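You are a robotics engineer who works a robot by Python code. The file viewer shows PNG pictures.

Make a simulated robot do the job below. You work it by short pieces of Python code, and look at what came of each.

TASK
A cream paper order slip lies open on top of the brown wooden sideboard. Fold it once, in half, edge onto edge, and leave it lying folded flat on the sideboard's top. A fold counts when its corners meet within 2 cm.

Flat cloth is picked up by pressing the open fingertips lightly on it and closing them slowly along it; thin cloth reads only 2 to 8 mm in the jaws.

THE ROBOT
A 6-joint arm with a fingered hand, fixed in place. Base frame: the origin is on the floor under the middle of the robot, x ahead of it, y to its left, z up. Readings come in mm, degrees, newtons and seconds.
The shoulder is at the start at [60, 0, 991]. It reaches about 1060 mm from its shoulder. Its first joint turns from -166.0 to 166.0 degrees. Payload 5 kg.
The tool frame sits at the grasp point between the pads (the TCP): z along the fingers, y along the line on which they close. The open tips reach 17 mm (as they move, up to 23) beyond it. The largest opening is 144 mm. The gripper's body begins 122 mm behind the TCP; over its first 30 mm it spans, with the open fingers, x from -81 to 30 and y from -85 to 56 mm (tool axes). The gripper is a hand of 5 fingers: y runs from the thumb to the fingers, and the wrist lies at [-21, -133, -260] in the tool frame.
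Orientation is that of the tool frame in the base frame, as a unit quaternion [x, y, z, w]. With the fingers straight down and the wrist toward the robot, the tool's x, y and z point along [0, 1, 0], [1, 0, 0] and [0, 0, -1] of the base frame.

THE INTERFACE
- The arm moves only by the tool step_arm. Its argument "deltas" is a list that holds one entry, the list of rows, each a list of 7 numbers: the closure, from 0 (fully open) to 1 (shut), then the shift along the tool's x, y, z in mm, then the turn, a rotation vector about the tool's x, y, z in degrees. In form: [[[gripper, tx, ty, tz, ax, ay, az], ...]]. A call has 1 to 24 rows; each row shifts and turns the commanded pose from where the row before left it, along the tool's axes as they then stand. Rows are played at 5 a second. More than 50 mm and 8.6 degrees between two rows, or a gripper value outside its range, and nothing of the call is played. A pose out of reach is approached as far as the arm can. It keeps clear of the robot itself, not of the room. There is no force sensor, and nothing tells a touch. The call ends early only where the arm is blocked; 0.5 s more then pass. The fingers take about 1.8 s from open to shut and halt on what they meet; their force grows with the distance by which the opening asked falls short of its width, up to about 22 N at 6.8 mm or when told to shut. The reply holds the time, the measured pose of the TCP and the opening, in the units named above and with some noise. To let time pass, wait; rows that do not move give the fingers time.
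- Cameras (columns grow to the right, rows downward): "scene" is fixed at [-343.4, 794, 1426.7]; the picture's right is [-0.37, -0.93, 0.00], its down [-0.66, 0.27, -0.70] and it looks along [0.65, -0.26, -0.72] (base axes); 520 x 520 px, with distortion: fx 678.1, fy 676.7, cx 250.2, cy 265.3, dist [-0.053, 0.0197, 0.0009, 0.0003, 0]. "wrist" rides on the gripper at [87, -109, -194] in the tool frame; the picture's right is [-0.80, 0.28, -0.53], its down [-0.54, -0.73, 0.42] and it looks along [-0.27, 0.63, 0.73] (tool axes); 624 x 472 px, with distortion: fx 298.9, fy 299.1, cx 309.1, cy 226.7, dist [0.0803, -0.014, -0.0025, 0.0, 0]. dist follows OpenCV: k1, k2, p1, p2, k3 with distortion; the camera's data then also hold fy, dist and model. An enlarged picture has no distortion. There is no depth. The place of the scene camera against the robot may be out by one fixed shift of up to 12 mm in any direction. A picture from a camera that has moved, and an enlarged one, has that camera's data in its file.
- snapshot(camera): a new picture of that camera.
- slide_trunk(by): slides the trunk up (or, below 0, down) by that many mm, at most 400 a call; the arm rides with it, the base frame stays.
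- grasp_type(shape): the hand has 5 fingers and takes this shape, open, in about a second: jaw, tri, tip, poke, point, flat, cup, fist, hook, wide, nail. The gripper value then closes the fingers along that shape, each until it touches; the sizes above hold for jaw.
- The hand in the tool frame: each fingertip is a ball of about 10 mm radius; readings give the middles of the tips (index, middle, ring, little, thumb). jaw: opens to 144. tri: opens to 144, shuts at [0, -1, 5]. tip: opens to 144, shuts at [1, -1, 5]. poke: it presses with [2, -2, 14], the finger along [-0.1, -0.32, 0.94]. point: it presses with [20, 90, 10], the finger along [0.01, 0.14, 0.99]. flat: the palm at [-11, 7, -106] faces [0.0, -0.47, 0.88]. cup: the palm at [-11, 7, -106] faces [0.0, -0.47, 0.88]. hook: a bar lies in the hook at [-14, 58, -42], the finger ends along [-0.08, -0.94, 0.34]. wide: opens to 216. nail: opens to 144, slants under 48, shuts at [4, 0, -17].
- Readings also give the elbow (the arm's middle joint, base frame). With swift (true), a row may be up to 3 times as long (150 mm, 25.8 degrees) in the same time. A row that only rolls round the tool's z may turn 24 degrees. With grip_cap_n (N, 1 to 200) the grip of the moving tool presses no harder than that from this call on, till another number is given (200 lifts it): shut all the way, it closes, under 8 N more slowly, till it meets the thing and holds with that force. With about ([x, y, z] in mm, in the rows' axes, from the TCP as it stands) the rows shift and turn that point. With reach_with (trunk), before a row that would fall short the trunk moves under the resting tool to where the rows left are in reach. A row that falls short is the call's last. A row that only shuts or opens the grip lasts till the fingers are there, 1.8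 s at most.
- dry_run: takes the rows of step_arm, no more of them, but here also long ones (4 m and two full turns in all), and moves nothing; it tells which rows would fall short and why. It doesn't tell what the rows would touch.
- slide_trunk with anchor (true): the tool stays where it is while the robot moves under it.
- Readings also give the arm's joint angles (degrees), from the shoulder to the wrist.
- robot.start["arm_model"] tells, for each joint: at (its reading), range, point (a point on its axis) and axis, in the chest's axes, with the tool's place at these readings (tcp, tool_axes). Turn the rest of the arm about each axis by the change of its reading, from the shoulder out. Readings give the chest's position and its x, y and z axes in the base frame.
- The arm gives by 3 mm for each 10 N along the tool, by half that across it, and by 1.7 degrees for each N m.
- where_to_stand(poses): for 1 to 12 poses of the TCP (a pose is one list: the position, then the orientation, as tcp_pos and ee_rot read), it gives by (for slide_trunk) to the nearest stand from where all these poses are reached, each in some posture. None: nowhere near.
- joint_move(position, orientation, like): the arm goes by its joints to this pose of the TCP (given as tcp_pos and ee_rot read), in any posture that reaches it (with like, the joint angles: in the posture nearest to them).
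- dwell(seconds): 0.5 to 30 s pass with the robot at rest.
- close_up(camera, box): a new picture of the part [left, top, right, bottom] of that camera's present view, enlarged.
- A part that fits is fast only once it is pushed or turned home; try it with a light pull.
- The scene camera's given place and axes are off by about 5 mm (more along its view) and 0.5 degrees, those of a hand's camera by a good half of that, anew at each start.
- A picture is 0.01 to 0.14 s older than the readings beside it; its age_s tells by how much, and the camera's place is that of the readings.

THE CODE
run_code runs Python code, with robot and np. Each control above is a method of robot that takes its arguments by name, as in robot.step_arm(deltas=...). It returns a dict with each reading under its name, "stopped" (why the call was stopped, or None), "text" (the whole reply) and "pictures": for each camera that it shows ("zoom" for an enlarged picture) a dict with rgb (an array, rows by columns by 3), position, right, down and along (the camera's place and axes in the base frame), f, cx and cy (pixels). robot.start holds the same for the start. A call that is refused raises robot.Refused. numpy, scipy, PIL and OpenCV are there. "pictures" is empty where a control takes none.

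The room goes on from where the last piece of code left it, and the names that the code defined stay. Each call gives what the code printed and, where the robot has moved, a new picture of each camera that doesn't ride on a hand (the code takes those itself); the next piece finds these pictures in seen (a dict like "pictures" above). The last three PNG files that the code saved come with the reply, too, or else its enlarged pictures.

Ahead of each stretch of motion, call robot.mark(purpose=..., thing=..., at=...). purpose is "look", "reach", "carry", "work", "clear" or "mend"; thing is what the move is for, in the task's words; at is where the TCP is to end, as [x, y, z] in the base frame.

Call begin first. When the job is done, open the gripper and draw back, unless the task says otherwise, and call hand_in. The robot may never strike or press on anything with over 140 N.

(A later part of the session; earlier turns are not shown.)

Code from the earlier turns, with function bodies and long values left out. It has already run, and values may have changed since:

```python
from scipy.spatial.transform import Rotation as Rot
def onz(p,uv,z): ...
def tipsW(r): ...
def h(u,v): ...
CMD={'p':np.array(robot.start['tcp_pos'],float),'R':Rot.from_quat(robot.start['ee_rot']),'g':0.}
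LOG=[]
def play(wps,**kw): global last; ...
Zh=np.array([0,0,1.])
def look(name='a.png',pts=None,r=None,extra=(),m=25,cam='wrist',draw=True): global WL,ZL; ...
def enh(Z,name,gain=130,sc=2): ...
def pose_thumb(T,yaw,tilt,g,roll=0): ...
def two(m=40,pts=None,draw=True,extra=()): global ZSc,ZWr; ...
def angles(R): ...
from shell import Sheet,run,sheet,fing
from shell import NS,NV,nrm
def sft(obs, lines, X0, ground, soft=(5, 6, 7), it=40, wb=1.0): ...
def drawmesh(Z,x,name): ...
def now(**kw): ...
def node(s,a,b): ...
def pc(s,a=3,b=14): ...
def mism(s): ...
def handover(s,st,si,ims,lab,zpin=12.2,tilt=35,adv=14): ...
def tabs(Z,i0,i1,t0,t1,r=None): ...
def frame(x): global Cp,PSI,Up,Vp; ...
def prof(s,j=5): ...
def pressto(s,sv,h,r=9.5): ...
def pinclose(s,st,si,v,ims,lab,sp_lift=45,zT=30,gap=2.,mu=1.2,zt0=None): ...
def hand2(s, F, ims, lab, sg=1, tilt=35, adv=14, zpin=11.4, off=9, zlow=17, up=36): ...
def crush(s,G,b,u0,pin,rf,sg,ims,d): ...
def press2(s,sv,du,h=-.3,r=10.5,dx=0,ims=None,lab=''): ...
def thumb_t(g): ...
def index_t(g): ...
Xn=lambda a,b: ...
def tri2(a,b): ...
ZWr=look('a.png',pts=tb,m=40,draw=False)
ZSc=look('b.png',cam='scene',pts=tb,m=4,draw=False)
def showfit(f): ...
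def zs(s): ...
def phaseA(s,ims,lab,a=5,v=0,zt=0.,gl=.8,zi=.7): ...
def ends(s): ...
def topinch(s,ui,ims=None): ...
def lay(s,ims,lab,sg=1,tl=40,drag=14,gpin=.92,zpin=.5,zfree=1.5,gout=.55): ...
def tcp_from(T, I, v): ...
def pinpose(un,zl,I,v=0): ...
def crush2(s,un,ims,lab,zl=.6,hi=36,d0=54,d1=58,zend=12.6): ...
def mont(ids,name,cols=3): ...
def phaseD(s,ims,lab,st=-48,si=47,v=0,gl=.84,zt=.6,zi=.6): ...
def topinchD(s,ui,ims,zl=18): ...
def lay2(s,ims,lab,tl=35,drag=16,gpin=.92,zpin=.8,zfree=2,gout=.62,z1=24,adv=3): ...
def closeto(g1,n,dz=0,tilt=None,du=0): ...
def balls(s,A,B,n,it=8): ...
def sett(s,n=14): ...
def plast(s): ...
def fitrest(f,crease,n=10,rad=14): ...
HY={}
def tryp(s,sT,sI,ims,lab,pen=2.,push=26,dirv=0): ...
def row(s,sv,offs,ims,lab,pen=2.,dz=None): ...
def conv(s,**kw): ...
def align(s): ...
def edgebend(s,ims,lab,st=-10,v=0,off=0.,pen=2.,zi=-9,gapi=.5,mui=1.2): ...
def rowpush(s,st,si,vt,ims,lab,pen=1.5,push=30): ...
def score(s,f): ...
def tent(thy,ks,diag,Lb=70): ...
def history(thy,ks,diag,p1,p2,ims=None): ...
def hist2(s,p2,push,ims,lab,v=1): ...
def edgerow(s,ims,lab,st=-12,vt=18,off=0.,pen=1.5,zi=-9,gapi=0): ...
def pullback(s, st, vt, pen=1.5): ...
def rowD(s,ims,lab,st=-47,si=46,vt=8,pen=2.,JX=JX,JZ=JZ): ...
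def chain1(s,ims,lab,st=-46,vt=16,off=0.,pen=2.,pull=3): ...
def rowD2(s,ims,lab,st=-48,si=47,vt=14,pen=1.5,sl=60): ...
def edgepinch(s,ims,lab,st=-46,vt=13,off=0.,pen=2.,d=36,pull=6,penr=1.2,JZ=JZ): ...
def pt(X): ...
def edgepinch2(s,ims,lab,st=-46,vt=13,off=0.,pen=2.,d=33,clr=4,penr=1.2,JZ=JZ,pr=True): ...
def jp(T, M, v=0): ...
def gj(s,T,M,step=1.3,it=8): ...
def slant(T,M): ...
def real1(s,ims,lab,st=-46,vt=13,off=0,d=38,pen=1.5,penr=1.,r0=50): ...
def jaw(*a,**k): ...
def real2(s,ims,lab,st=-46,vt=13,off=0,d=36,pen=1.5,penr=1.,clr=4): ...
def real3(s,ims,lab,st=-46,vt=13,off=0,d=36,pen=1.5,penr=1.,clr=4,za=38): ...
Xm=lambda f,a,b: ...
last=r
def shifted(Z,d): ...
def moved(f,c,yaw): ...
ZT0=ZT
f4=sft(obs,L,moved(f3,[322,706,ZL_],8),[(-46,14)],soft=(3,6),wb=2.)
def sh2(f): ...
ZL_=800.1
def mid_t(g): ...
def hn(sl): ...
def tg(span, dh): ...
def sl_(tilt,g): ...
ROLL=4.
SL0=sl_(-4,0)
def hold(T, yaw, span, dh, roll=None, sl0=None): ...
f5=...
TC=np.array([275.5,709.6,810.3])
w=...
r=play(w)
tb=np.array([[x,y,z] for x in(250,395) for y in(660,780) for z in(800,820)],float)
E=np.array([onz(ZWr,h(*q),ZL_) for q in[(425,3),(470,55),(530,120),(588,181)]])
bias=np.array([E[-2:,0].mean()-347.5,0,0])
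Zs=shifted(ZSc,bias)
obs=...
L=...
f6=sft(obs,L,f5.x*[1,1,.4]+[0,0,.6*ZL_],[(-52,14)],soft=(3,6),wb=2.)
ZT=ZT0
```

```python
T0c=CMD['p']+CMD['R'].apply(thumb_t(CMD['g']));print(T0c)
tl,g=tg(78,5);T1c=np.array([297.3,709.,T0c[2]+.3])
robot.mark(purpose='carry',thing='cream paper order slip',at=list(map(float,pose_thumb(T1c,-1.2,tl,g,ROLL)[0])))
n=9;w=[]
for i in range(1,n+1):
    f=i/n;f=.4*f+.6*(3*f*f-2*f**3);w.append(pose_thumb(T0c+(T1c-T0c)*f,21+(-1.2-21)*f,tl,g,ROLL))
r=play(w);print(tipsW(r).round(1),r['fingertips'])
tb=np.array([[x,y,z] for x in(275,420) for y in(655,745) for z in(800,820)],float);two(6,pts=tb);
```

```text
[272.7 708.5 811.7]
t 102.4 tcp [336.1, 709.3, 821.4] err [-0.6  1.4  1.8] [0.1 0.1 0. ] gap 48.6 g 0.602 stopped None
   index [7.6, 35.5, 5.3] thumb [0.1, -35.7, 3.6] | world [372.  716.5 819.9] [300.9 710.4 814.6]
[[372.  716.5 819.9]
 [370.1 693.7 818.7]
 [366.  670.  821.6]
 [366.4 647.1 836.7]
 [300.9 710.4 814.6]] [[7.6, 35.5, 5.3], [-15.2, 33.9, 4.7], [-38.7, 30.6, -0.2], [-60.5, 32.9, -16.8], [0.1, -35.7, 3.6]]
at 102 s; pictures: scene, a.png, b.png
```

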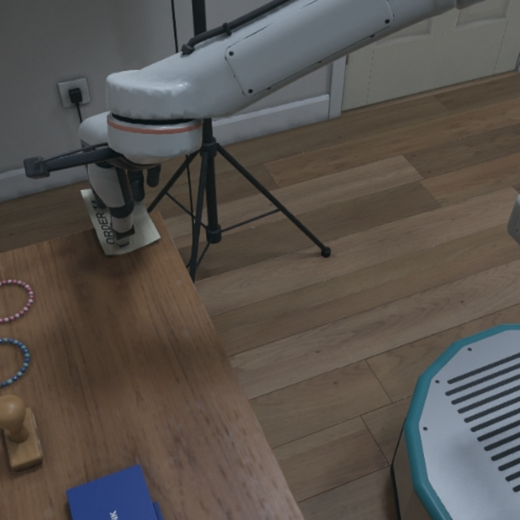

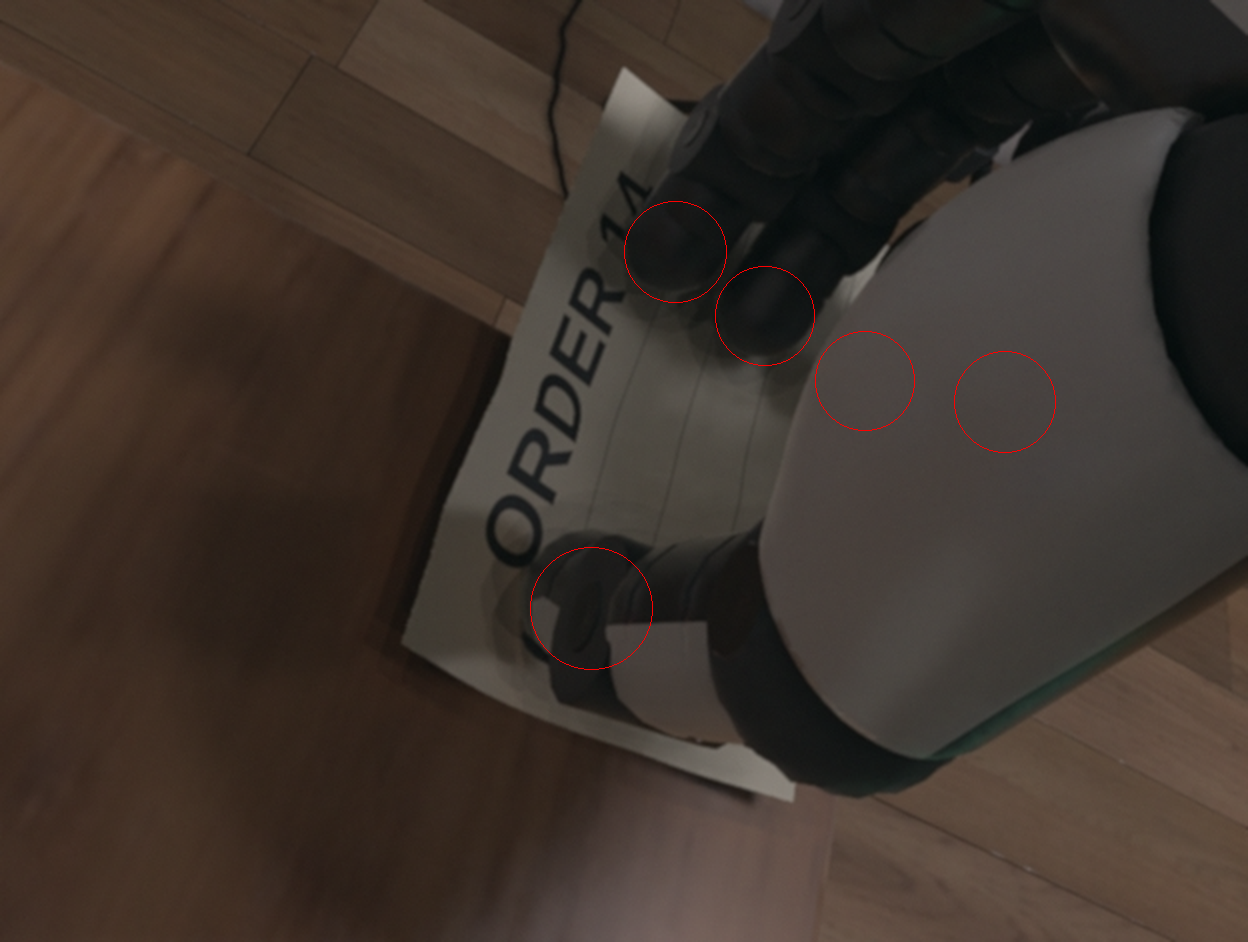

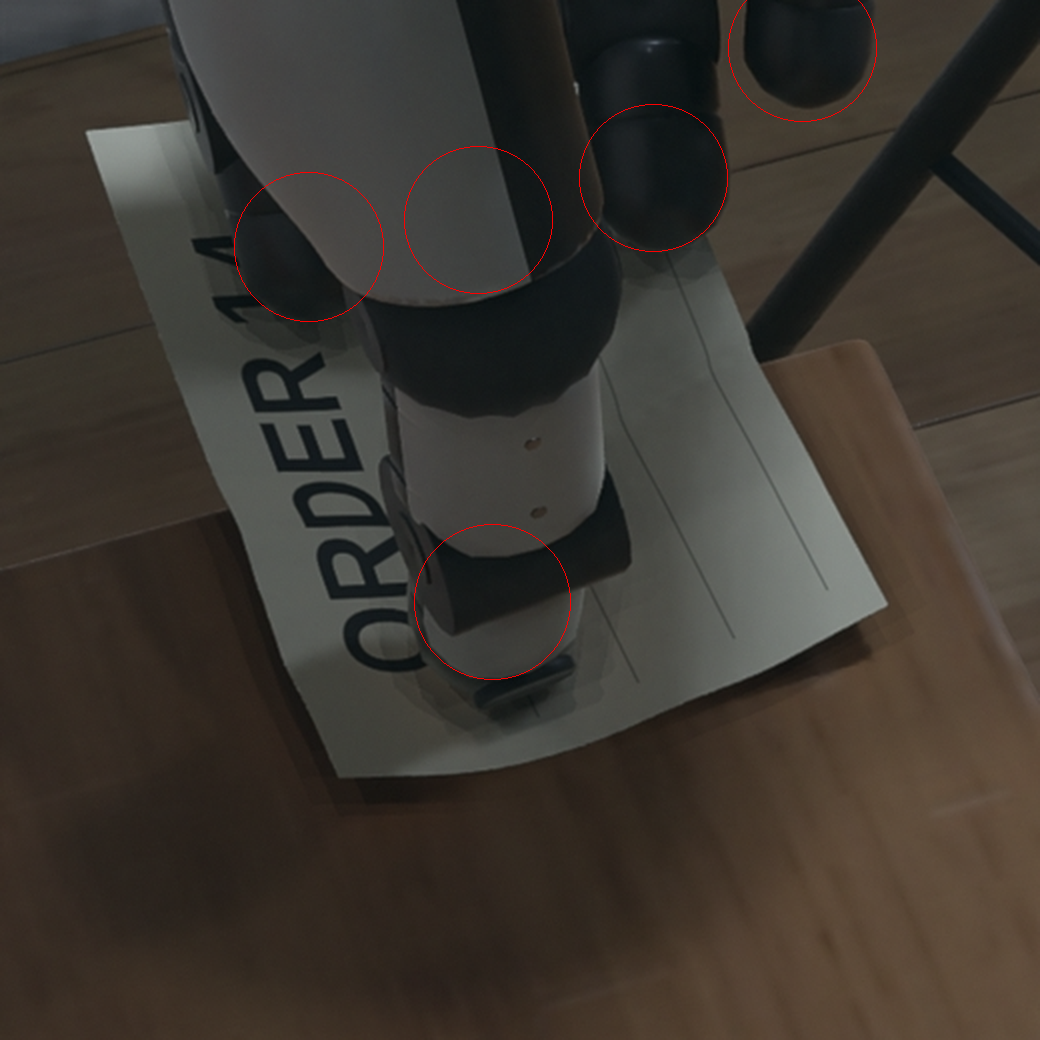

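```python
import inspect
print(bias)
Zs=shifted(ZSc,bias)
obs=[(ZWr,(624,67),(63.5,38.1)),(ZWr,(401,643),(-63.5,38.1)),(ZWr,(794,802),(-63.5,-38.1)),(Zs,(86,131),(63.5,38.1)),(Zs,(338,777),(-63.5,38.1)),(Zs,(888,605),(-63.5,-38.1)),(Zs,(539,717),(-56,9.1)),(Zs,(638,682),(-56,-4.6)),(Zs,(734,638),(-56,-18.3)),(Zs,(828,590),(-56,-32))]
X0=f6.x.copy(); print(X0.reshape(NS,NV,3)[[0,8,16]][:,[0,5,10]].round(1))
T=tipsW(last)[4]
X0=X0+ (np.array([351,698,0])-X0.reshape(NS,NV,3)[8,5]*[1,1,0])
f7=sft(obs,[],X0,[(-51,11.5)])
sh2(f7)
print(f7.x.reshape(NS,NV,3)[[0,8,16]][:,[0,5,10]].round(1))
for q in [(0,62),(250,200),(508,335)]: print(onz(ZWr,h(*q),ZT))
```

```text
[1.7 0.  0. ]
[[[283.2 662.  807.9]
  [268.2 696.3 801.2]
  [254.  730.3 807.8]]

 [[340.4 685.6 809.5]
  [326.8 720.5 802.3]
  [312.3 754.7 809. ]]

 [[399.4 709.  811.3]
  [385.5 744.2 807. ]
  [371.1 777.8 815.8]]]
rms 0.18
[[ 8.  7.  6.  5.  4.  3.  3.  2.  2.  2.  1.  1.  1.  1.  1.  1.  2.]
 [ 5.  4.  3.  3.  2.  1.  1.  1.  1.  1.  1.  1.  1.  1.  1.  1.  2.]
 [ 0. -0. -0. -0. -0.  0.  0.  1.  1.  1.  2.  2.  2.  3.  3.  3.  4.]
 [ 2.  2.  2.  3.  3.  4.  4.  4.  5.  5.  6.  7.  7.  8.  9. 10. 11.]
 [ 7.  7.  7.  7.  7.  8.  8.  9.  9. 10. 10. 11. 12. 13. 15. 16. 17.]]
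s0 line [[352.5 663.6 802. ]
 [351.1 701.6 801. ]
 [349.4 738.7 809.2]]
yaw s0 2.3 axis 2.0
thumb over [-50.   10.5]
[[[289.3 662.  807.7]
  [287.7 699.3 800.2]
  [286.  736.1 807.5]]

 [[352.5 663.6 802. ]
  [351.1 701.6 801. ]
  [349.4 738.7 809.2]]

 [[415.9 665.8 801.7]
  [414.5 703.7 804. ]
  [412.4 739.2 817.4]]]
[349.4 839.6 800.1]
[348.8 791.3 800.1]
[349.5 737.1 800.1]
at 102 s; pictures: none, as the robot has not moved
```

```python
from PIL import Image
for Z,n in((ZWr,'a.png'),(ZSc,'b.png')):
    im=Image.fromarray(np.array(Z['rgb']).astype(np.uint8));im.resize((im.width*2,im.height*2),Image.BICUBIC).save(n)
```

```text
at 102 s; pictures: a.png, b.png
```

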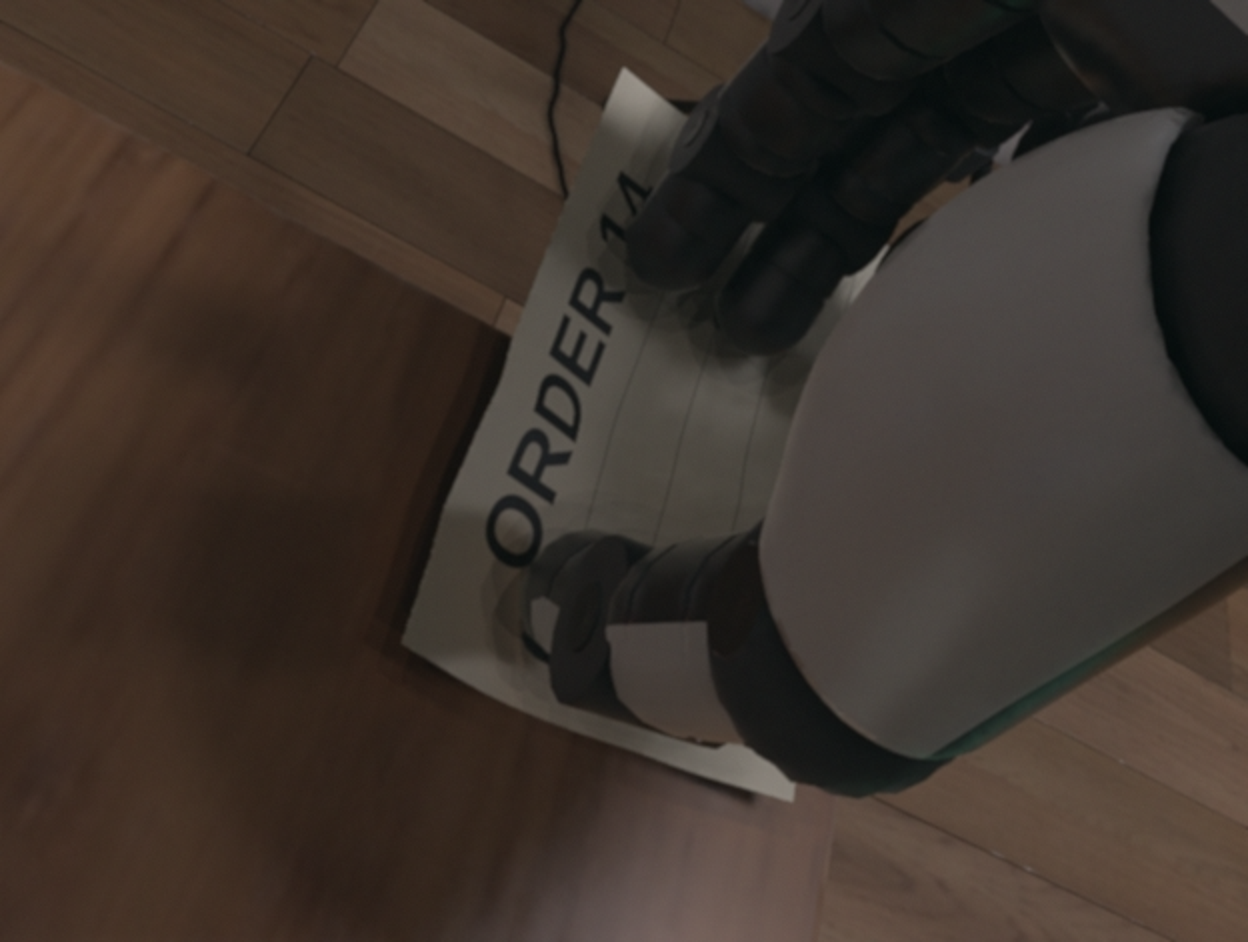

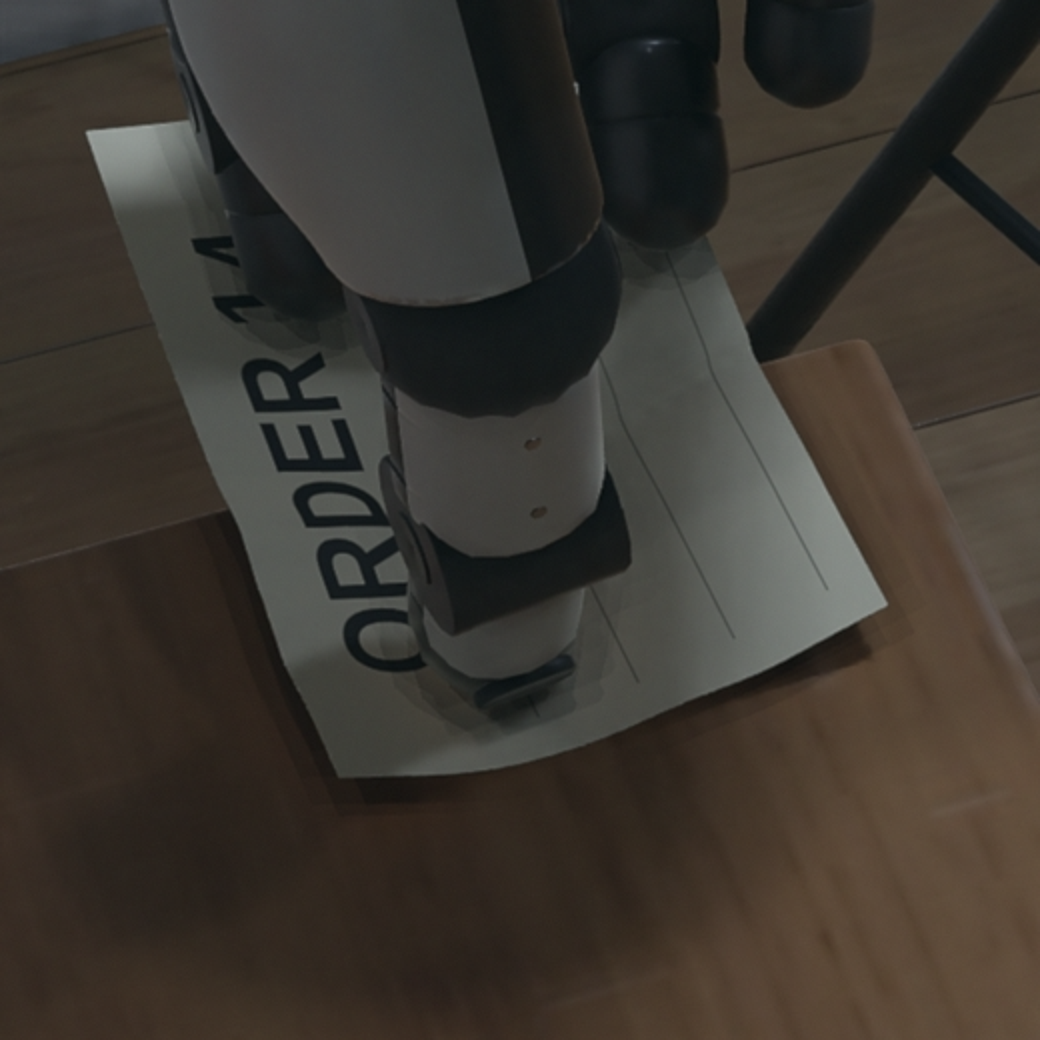

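```python
drawmesh(ZWr,f7.x,'a.png');drawmesh(Zs,f7.x,'b.png')
for q in [(0,568),(225,510),(770,362),(860,341)]: print(onz(Zs,h(*q),ZT))
print(CMD['p'],angles(CMD['R']) if 'angles' in globals() else '',CMD['g'])
print(last['fingertips'],last['joint angles'],last.get('chest'))
print([k for k in last if k not in('text','pictures')])
print(ROLL,SL0)
```

```text
[349.5 767.4 800.1]
[349.1 737.2 800.1]
[349.6 661.5 800.1]
[349.  648.8 800.1]
[336.7 707.9 819.6] [-1.2 -5.2  4. ] 0.60186509303031
[[7.6, 35.5, 5.3], [-15.2, 33.9, 4.7], [-38.7, 30.6, -0.2], [-60.5, 32.9, -16.8], [0.1, -35.7, 3.6]] [-79.8, 48.3, 0.0, 65.3, -67.7, 74.8, 82.1] None
['stopped', 't', 'tcp_pos', 'ee_rot', 'finger_gap', 'shape', 'fingertips', 'joint angles', 'elbow', "joints allow a turn about the tool's z of", 'trunk travel left (down, up)', 'chest position', 'chest axes']
4.0 9
at 102 s; pictures: a.png, b.png
```

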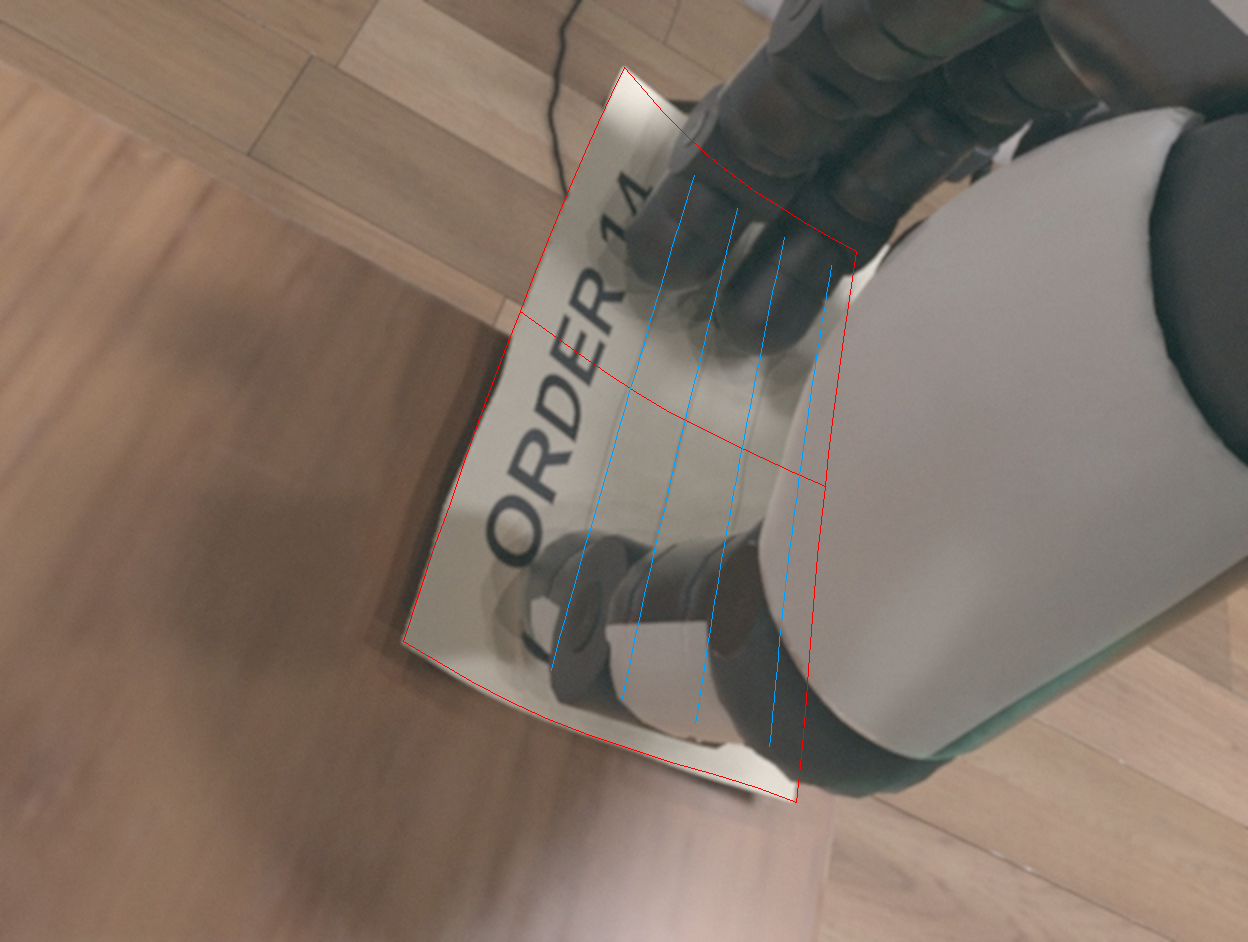

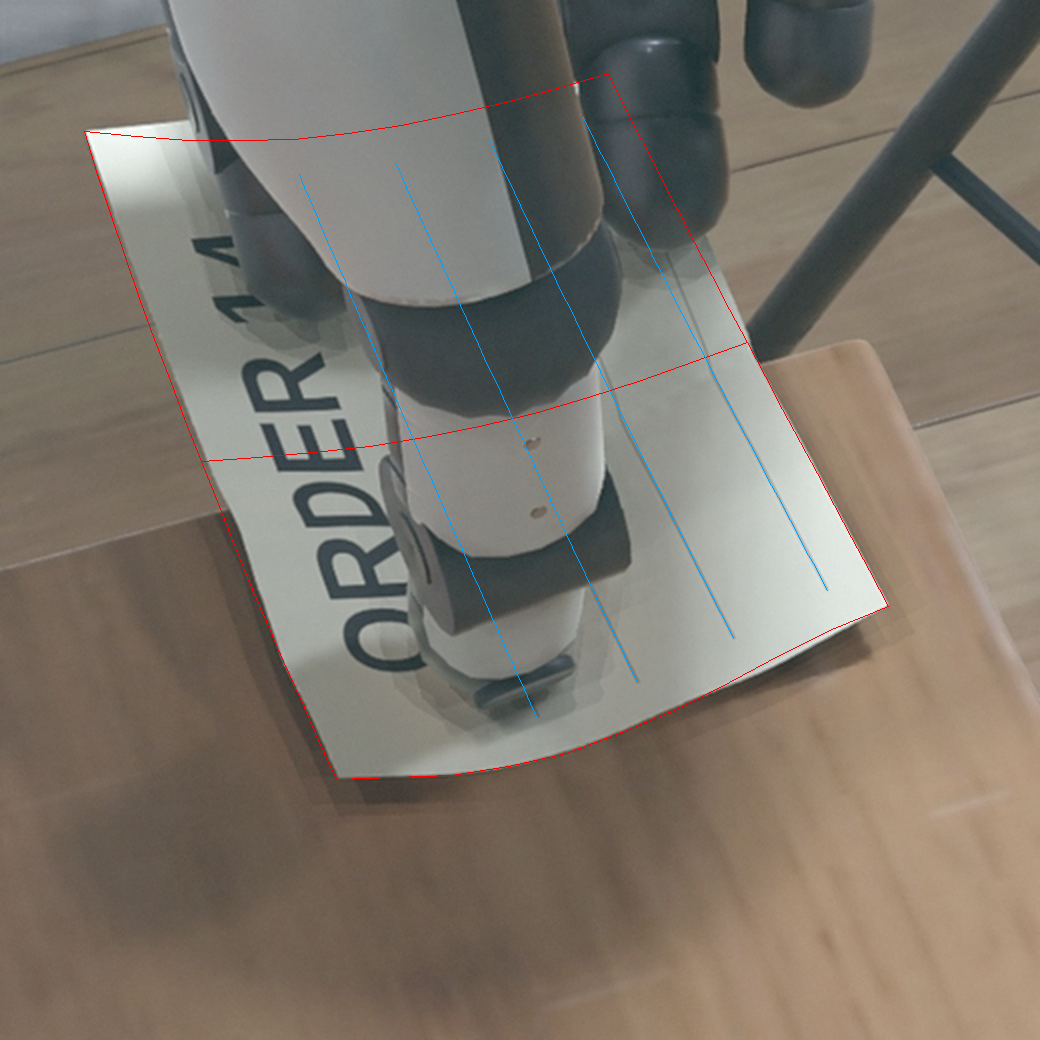

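```python
pts=np.array([[325,655,800],[375,655,800],[325,700,800],[375,700,805.]])
Z1=look('a.png',cam='scene',pts=pts,m=6,draw=False);enh(Z1,'a.png',140)
pts=np.array([[310,660,800],[375,660,800],[310,745,805],[375,745,810.]])
Z2=look('b.png',cam='wrist',pts=pts,m=6,draw=False);enh(Z2,'b.png',130)
```

```text
at 102 s; pictures: a.png, b.png
```

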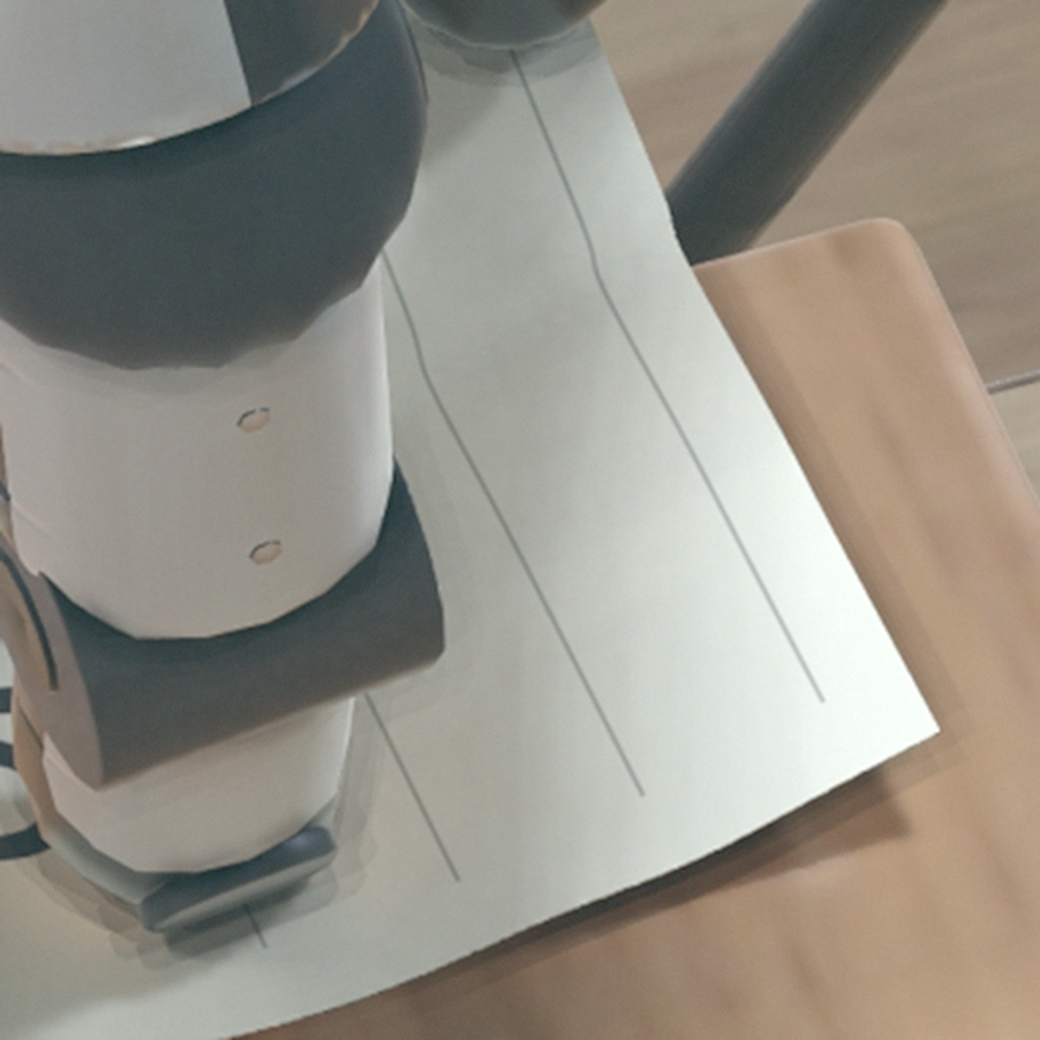

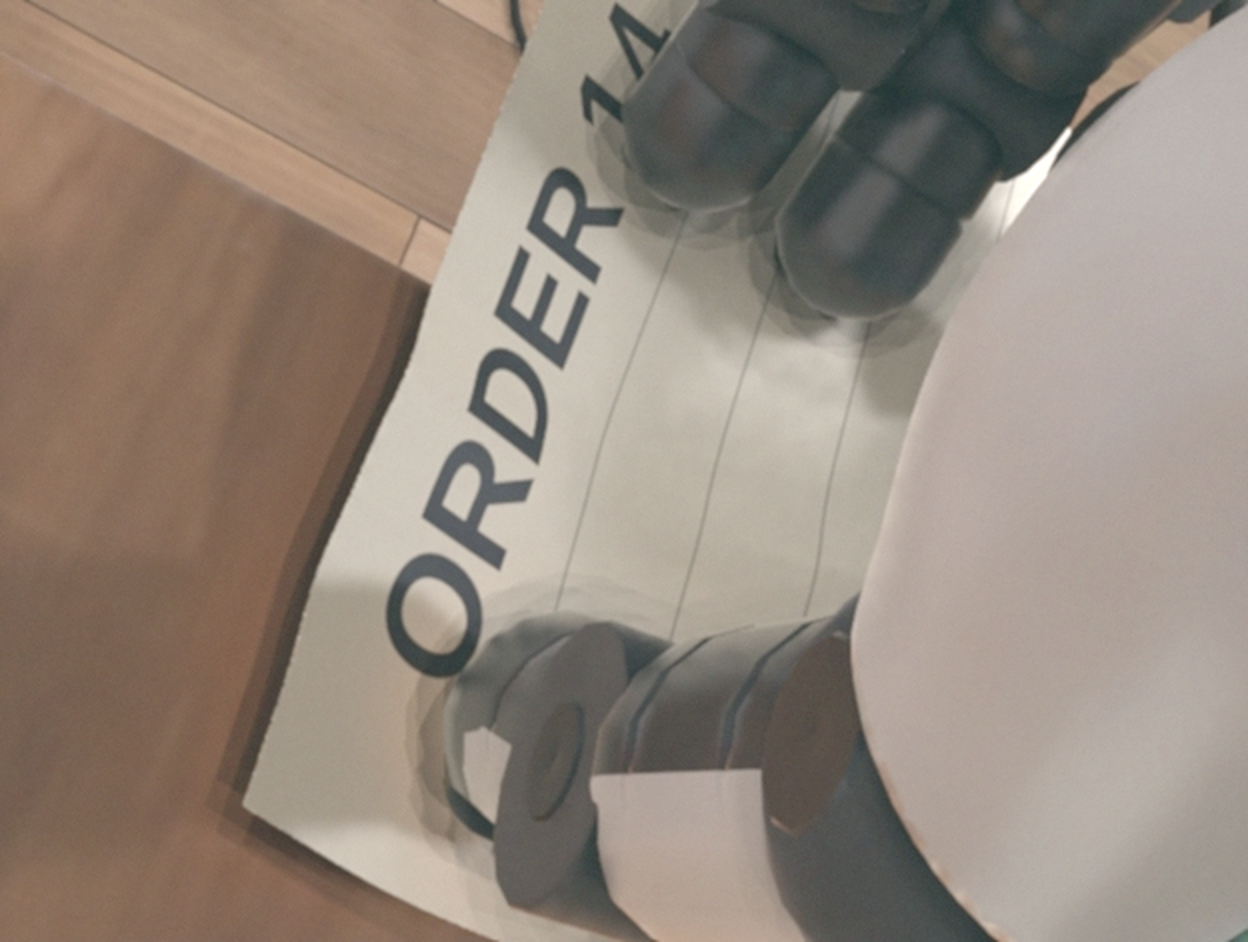

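```python
import shell3
for c,r in LOG[-26:]:
    ft=np.array(r['fingertips']);g=c['g']
    print(round(r['t'],1),'g',round(g,3),'ang',angles(c['R']),'thumb',ft[4],'d',round(ft[4,1]-thumb_t(g)[1],1),'fing d',(index_t(g)[1]-ft[:3,1]).round(1),'gap',r['finger_gap'],'Tz',round(tipsW(r)[4][2],1),'cmdTz',round((c['p']+c['R'].apply(thumb_t(g)))[2],1))
print(last['text'])
```

```text
48.3 g 0.42 ang [15.8 -0.8 -0. ] thumb [  0.  -53.    3.7] d 0.1 fing d [-0.7 57.1 60.8] gap 79.4 Tz 818.9 cmdTz 817.5
49.8 g 0.42 ang [16.4 -1.3 -0. ] thumb [ -1.8 -53.1   4. ] d -0.0 fing d [-0.7 57.1 60.8] gap 83.2 Tz 811.6 cmdTz 807.0
51.7 g 0.495 ang [16.4 -1.3 -0. ] thumb [  0.2 -46.1   4.5] d 1.6 fing d [-1.8 51.7 55.3] gap 71.9 Tz 811.6 cmdTz 807.0
52.6 g 0.495 ang [16.4  0.1 -0. ] thumb [ -0.9 -51.7   4.4] d -4.0 fing d [-1.8 51.7 55.3] gap 75.4 Tz 813.0 cmdTz 807.9
54.9 g 0.57 ang [16.4  0.1 -0. ] thumb [  0.9 -27.7   2.8] d 14.6 fing d [15.7 45.4 49.3] gap 41.3 Tz 814.6 cmdTz 807.7
56.4 g 0.42 ang [16.4  0.1 -0. ] thumb [ -0.1 -52.4   5.2] d 0.7 fing d [-0.8 57.2 61.3] gap 81.4 Tz 821.7 cmdTz 824.0
58.5 g 0.655 ang [15.7 -0.4 -0. ] thumb [ -0.4 -35.3   4.6] d 0.8 fing d [ 1.  39.4 44.3] gap 51.0 Tz 812.1 cmdTz 808.1
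59.8 g 0.685 ang [15.7 -0.4 -0. ] thumb [  0.3 -36.6   5.1] d -2.6 fing d [-4.1 37.3 42.3] gap 46.5 Tz 812.3 cmdTz 808.0
61.1 g 0.735 ang [15.7 -0.4 -0. ] thumb [  0.  -20.    2.6] d 10.4 fing d [ 8.1 34.1 37.3] gap 26.2 Tz 812.2 cmdTz 808.0
63.2 g 0.35 ang [16.  -0.2 -0. ] thumb [  0.4 -57.4   4. ] d 0.7 fing d [-0.2 61.3 65.9] gap 91.5 Tz 824.1 cmdTz 824.2
65.5 g 0.486 ang [17.7  0.6 -0. ] thumb [  0.3 -48.    4. ] d 0.3 fing d [-0.1 52.4 57.3] gap 72.2 Tz 813.3 cmdTz 808.6
68.2 g 0.6 ang [17.7  0.6 -0. ] thumb [  0.  -41.2   4.4] d -1.1 fing d [-3.2 42.8 48.3] gap 60.3 Tz 813.4 cmdTz 808.3
70.1 g 0.12 ang [17.7 -0.  -0. ] thumb [ -0.6 -74.3   3.9] d 0.4 fing d [-1.1 77.4 82.9] gap 129.6 Tz 841.9 cmdTz 841.8
72.1 g 0.03 ang [18. -3. -0.] thumb [  0.6 -81.3   3.3] d -0.2 fing d [ 5.4 83.8 89.3] gap 135.0 Tz 849.7 cmdTz 849.8
73.9 g 0.03 ang [18. -3. -0.] thumb [  0.6 -81.3   3.3] d -0.2 fing d [ 5.4 83.8 89.3] gap 135.0 Tz 822.9 cmdTz 822.8
75.5 g 0.03 ang [18. -3. -0.] thumb [  0.6 -81.3   3.3] d -0.2 fing d [ 5.4 83.8 89.3] gap 134.3 Tz 812.0 cmdTz 809.0
76.9 g 0.03 ang [18. -3. -0.] thumb [  0.6 -81.3   3.3] d -0.2 fing d [ 5.4 83.8 89.3] gap 133.2 Tz 838.9 cmdTz 839.0
79.2 g 0.485 ang [19.  -0.4 -0. ] thumb [  0.7 -50.9   4.4] d -2.5 fing d [-2.9 51.1 56. ] gap 79.5 Tz 824.8 cmdTz 825.3
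81.0 g 0.53 ang [19.  -0.4 -0. ] thumb [  0.6 -44.7   4.3] d 0.4 fing d [-0.6 47.8 53.5] gap 66.6 Tz 813.8 cmdTz 811.7
82.7 g 0.62 ang [19.  -0.4 -0. ] thumb [ -0.2 -36.4   3.6] d 2.3 fing d [ 2.8 42.  45.4] gap 52.1 Tz 812.7 cmdTz 811.6
84.8 g 0.52 ang [19.  -0.4 -0. ] thumb [ -0.6 -45.9   4.1] d -0.0 fing d [ 0.3 50.3 55.1] gap 68.3 Tz 834.9 cmdTz 833.7
88.7 g 0.0 ang [20. -4.  3.] thumb [  0.4 -82.4   2.6] d 0.9 fing d [ 1.2 -0.2 -1. ] gap 137.4 Tz 812.1 cmdTz 810.2
93.9 g 0.0 ang [-0. -4.  4.] thumb [  0.4 -82.4   2.6] d 0.9 fing d [ 1.2 -0.2 -1. ] gap 136.7 Tz 810.2 cmdTz 810.0
97.4 g 0.255 ang [ 12.  -20.4   4. ] thumb [  0.6 -62.9   4.4] d 2.0 fing d [-10.4  -1.2  -2. ] gap 112.4 Tz 813.0 cmdTz 811.9
100.1 g 0.602 ang [21.  -5.2  4. ] thumb [  0.  -37.4   4.2] d 2.6 fing d [-0.1 -0.8  3.7] gap 56.0 Tz 814.1 cmdTz 811.7
102.4 g 0.602 ang [-1.2 -5.2  4. ] thumb [  0.1 -35.7   3.6] d 4.3 fing d [2.7 4.3 7.6] gap 48.6 Tz 814.6 cmdTz 812.0
t: 102.4
tcp_pos: [336.1, 709.3, 821.4]
ee_rot: [0.712, 0.699, 0.057, 0.007]
finger_gap: 48.6
shape: jaw
fingertips: [[7.6, 35.5, 5.3], [-15.2, 33.9, 4.7], [-38.7, 30.6, -0.2], [-60.5, 32.9, -16.8], [0.1, -35.7, 3.6]]
joint angles: [-79.8, 48.3, 0.0, 65.3, -67.7, 74.8, 82.1]
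elbow: [110.8, 285.7, 1195.8]
joints allow a turn about the tool's z of: [30.0, -60.0]
trunk travel left (down, up): [-400.0, 190.0]
chest position: [-1.0, 2.2, 990.6]
chest axes: [[1.0, 0.0, 0.0001], [0.0, 1.0, -0.0024], [-0.0001, 0.0024, 1.0]]
at 102 s; pictures: none, as the robot has not moved
```

```python
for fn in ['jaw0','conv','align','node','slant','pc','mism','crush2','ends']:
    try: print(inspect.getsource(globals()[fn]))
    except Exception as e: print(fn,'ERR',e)
for k in HY: print(k,HY[k].creases()[5:9].round() if k in('hi','e') else '')
```

```text
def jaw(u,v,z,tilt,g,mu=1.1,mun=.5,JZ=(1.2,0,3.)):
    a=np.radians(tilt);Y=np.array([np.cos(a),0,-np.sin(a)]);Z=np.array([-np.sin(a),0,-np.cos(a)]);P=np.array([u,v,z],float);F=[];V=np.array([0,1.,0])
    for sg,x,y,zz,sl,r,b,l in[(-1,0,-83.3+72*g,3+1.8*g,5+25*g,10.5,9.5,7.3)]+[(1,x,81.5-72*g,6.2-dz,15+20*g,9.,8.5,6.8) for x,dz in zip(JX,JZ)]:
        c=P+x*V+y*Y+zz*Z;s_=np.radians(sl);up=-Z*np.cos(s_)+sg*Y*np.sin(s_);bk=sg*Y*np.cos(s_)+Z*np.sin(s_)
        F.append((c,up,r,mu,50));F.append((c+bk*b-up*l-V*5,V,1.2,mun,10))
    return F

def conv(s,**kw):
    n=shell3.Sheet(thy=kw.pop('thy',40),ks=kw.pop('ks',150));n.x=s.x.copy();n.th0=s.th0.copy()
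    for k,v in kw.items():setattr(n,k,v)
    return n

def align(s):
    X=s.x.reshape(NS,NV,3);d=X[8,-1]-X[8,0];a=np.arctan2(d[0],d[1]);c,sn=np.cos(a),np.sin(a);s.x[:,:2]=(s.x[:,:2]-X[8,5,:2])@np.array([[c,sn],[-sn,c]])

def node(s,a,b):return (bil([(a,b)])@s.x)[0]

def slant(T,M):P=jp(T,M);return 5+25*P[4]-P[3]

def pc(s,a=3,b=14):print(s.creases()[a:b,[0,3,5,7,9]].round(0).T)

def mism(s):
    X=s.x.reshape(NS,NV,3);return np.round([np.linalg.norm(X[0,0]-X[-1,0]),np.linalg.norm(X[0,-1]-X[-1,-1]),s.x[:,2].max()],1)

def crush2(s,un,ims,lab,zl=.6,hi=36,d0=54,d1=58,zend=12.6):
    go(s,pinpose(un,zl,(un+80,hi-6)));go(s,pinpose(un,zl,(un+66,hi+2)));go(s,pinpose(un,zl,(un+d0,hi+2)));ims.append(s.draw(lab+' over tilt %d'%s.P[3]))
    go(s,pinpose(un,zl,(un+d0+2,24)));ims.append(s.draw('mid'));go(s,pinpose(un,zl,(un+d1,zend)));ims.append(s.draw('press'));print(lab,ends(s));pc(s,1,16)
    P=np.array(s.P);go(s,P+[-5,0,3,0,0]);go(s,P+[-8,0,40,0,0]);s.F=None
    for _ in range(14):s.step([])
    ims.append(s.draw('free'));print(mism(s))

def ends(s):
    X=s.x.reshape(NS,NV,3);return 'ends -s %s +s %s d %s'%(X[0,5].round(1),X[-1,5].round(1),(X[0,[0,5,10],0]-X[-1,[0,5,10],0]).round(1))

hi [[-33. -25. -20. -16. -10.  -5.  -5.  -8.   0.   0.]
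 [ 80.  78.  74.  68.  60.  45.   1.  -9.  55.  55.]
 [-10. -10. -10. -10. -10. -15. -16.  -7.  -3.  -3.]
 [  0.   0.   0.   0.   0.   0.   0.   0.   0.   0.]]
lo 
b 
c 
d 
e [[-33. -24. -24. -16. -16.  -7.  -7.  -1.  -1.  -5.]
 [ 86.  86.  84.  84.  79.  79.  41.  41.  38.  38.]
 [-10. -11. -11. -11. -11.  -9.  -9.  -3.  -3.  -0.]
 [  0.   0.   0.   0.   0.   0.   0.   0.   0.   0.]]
at 102 s; pictures: none, as the robot has not moved
```

```python
import time,copy
def real4(s,ims,lab,st=-50,vt=10.5,off=-1.5,span=70.5,pen=1.5,yaw=2):
    align(s);a=np.radians(yaw);s.x[:,:2]=s.x[:,:2]@np.array([[np.cos(a),np.sin(a)],[-np.sin(a),np.cos(a)]])
    u0=node(s,st,vt)[0];s.vt=vt;zt=11.7-pen;s.F=None
    s.TM=np.array([[u0,30],[u0+span,42]]);gj(s,(u0,zt),(u0+span,zt+12));ue=s.ue=node(s,0,0)[0]+off
    gj(s,(u0,zt),(u0+span,zt+7));a0=-np.degrees(np.arctan2(7,span));ims.append(s.draw(lab+' start'))
    def st_(a,sp=span):
        T=np.array([u0+np.radians(a-a0)*10.5,zt]);return T,T+sp*np.array([np.cos(np.radians(a)),-np.sin(np.radians(a))])
    for a in np.arange(0,43.1,43/8):
        gj(s,*st_(a))
        if round(a/(43/8)) in(2,4,6,8):ims.append(s.draw(lab+' %d'%a));print(lab,round(a),(s.TM-[ue,0]).round(1).tolist(),'s0',(s.x.reshape(NS,NV,3)[8,[0,5,10]]-[ue,0,0]).round(1)[:,[0,2]].tolist())
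    T=s.TM[0].copy();gj(s,T,(ue+9.2,s.TM[1,1]));ims.append(s.draw('clamped'));pc(s,5,11)
    return s
ims=[];R2={};t0=time.time()
for k in('hi','e'):
    R2[k]=real4(conv(HY[k]),ims,k);print(time.time()-t0)
sheet(ims,'a.png',6)
```

```text
hi 11 [[-45.4, 10.2], [23.9, -2.9]] s0 [[4.7, -1.4], [1.9, 0.9], [-2.4, 0.6]]
hi 22 [[-43.4, 10.2], [22.2, -15.6]] s0 [[4.4, -1.9], [2.0, 0.6], [-2.4, 0.9]]
hi 32 [[-41.4, 10.2], [18.2, -27.4]] s0 [[3.6, -2.3], [1.9, 0.6], [-2.3, 1.2]]
hi 43 [[-39.4, 10.2], [12.1, -37.9]] s0 [[2.5, -2.2], [1.7, 0.8], [-2.2, 1.4]]
[[-33.  80. -10.   0.   0.   0.]
 [-16.  68. -10.   6.   0.   0.]
 [ -5.  45. -15.   1.   0.   0.]
 [ -8.  -9.  -7.  20.   0.   0.]
 [  0.  47.  -3.   0.   0.   0.]]
10.049987316131592
e 11 [[-44.7, 10.2], [24.6, -2.9]] s0 [[5.0, 0.4], [2.1, 0.8], [-1.6, 0.6]]
e 22 [[-42.7, 10.2], [22.9, -15.6]] s0 [[4.2, -1.9], [2.3, 0.5], [-1.7, 0.8]]
e 32 [[-40.7, 10.2], [18.9, -27.4]] s0 [[3.7, -2.3], [2.1, 0.6], [-2.1, 1.5]]
e 43 [[-38.8, 10.2], [12.8, -37.9]] s0 [[2.4, -2.4], [1.9, 0.7], [-2.0, 1.6]]
[[-33.  86. -10.   0.   0.   0.]
 [-16.  84. -11.  12.   0.   0.]
 [ -7.  79.  -9.  19.   0.   0.]
 [ -1.  41.  -3.  25.   0.   0.]
 [ -5.  38.  -0.   0.   0.   0.]]
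17.756144285202026
at 102 s; pictures: a.png
```

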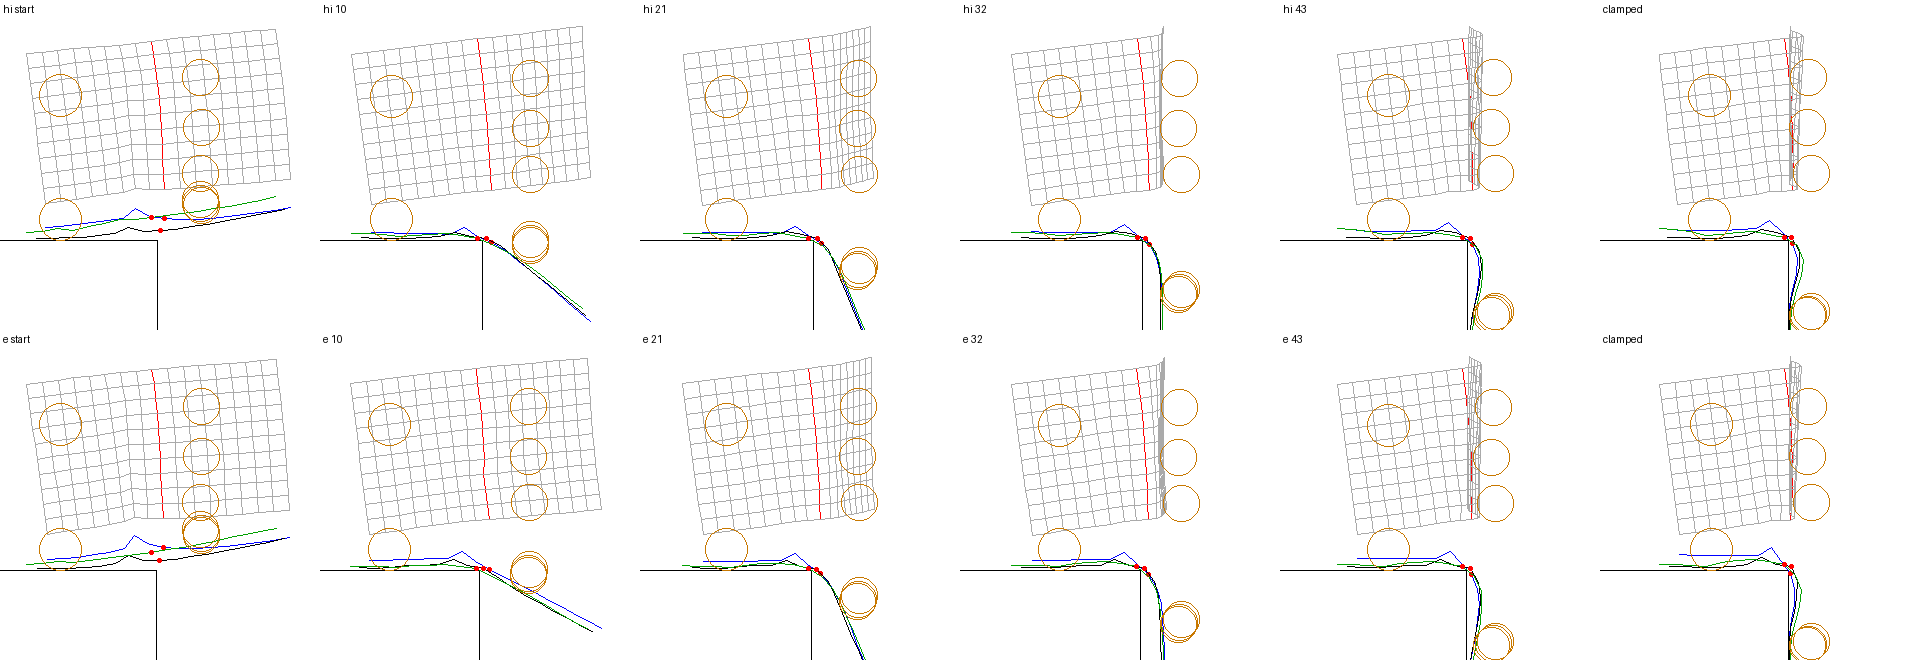

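```python
def feed4(s,ims,lab,zt=10.2,R0_=9.2):
    ue=s.ue;T=s.TM[0].copy()
    for ut,zm in((T[0]-ue,-26),(-37,-14),(-31,-3)):gj(s,(ue+ut,zt),(ue+R0_,zm));ims.append(s.draw(lab+' fed %d'%zm));print(s.P[3:].round(2))
    gj(s,(ue-21,15),(ue+10,10));ims.append(s.draw('up'));print(s.P[3:].round(2));gj(s,(ue-11,33),(ue+9.5,32));print(s.P[3:].round(2));ims.append(s.draw('pinch'));pc(s,2,13)
    X=s.x.reshape(NS,NV,3);print('end z',X[0,[0,5,10],2].round(),X[-1,[0,5,10],2].round())
    ims.append(s.draw('pinch'))
ims=[];R3={}
for k in R2:
    R3[k]=copy.deepcopy(R2[k]);feed4(R3[k],ims,k)
sheet(ims,'a.png',6)
```

```text
[34.9  0.7]
[25.7  0.8]
[15.9  0.8]
[6.4 0.9]
[-1.1  1. ]
[[  0.   0.   0. -33.  80. -10.  55.   0.   0.   0.   0.]
 [  0.   0.   0. -16.  68. -10.  81.   0.   0.   0.   0.]
 [  0.   0.   0.  -5.  45. -15.  76.   0.   0.   0.   0.]
 [  0. -24.   0.  -8.  -9.  -7. 102.  16.   0.   0.   0.]
 [  0. -41.   0.   0.  47.  -3.  56.  29.   0.   0.   0.]]
end z [3. 1. 1.] [-5.  0.  6.]
[35.2  0.7]
[25.7  0.8]
[15.9  0.8]
[6.4 0.9]
[-1.1  1. ]
[[  0.   0.  -2. -33.  86. -10.  62.   0.   0.   0.   0.]
 [  0.   0.   0. -16.  84. -11.  82.   0.   0.   0.   0.]
 [  0.   0.   0.  -7.  79.  -9.  88.   6.   0.   0.   0.]
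 [  0. -10.   0.  -1.  41.  -3.  93.  20.   0.   0.   0.]
 [  0. -25.  -7.  -5.  38.  -0.  61.  33.   0.   0.   0.]]
end z [2. 1. 1.] [-6. -0.  6.]
at 102 s; pictures: a.png
```

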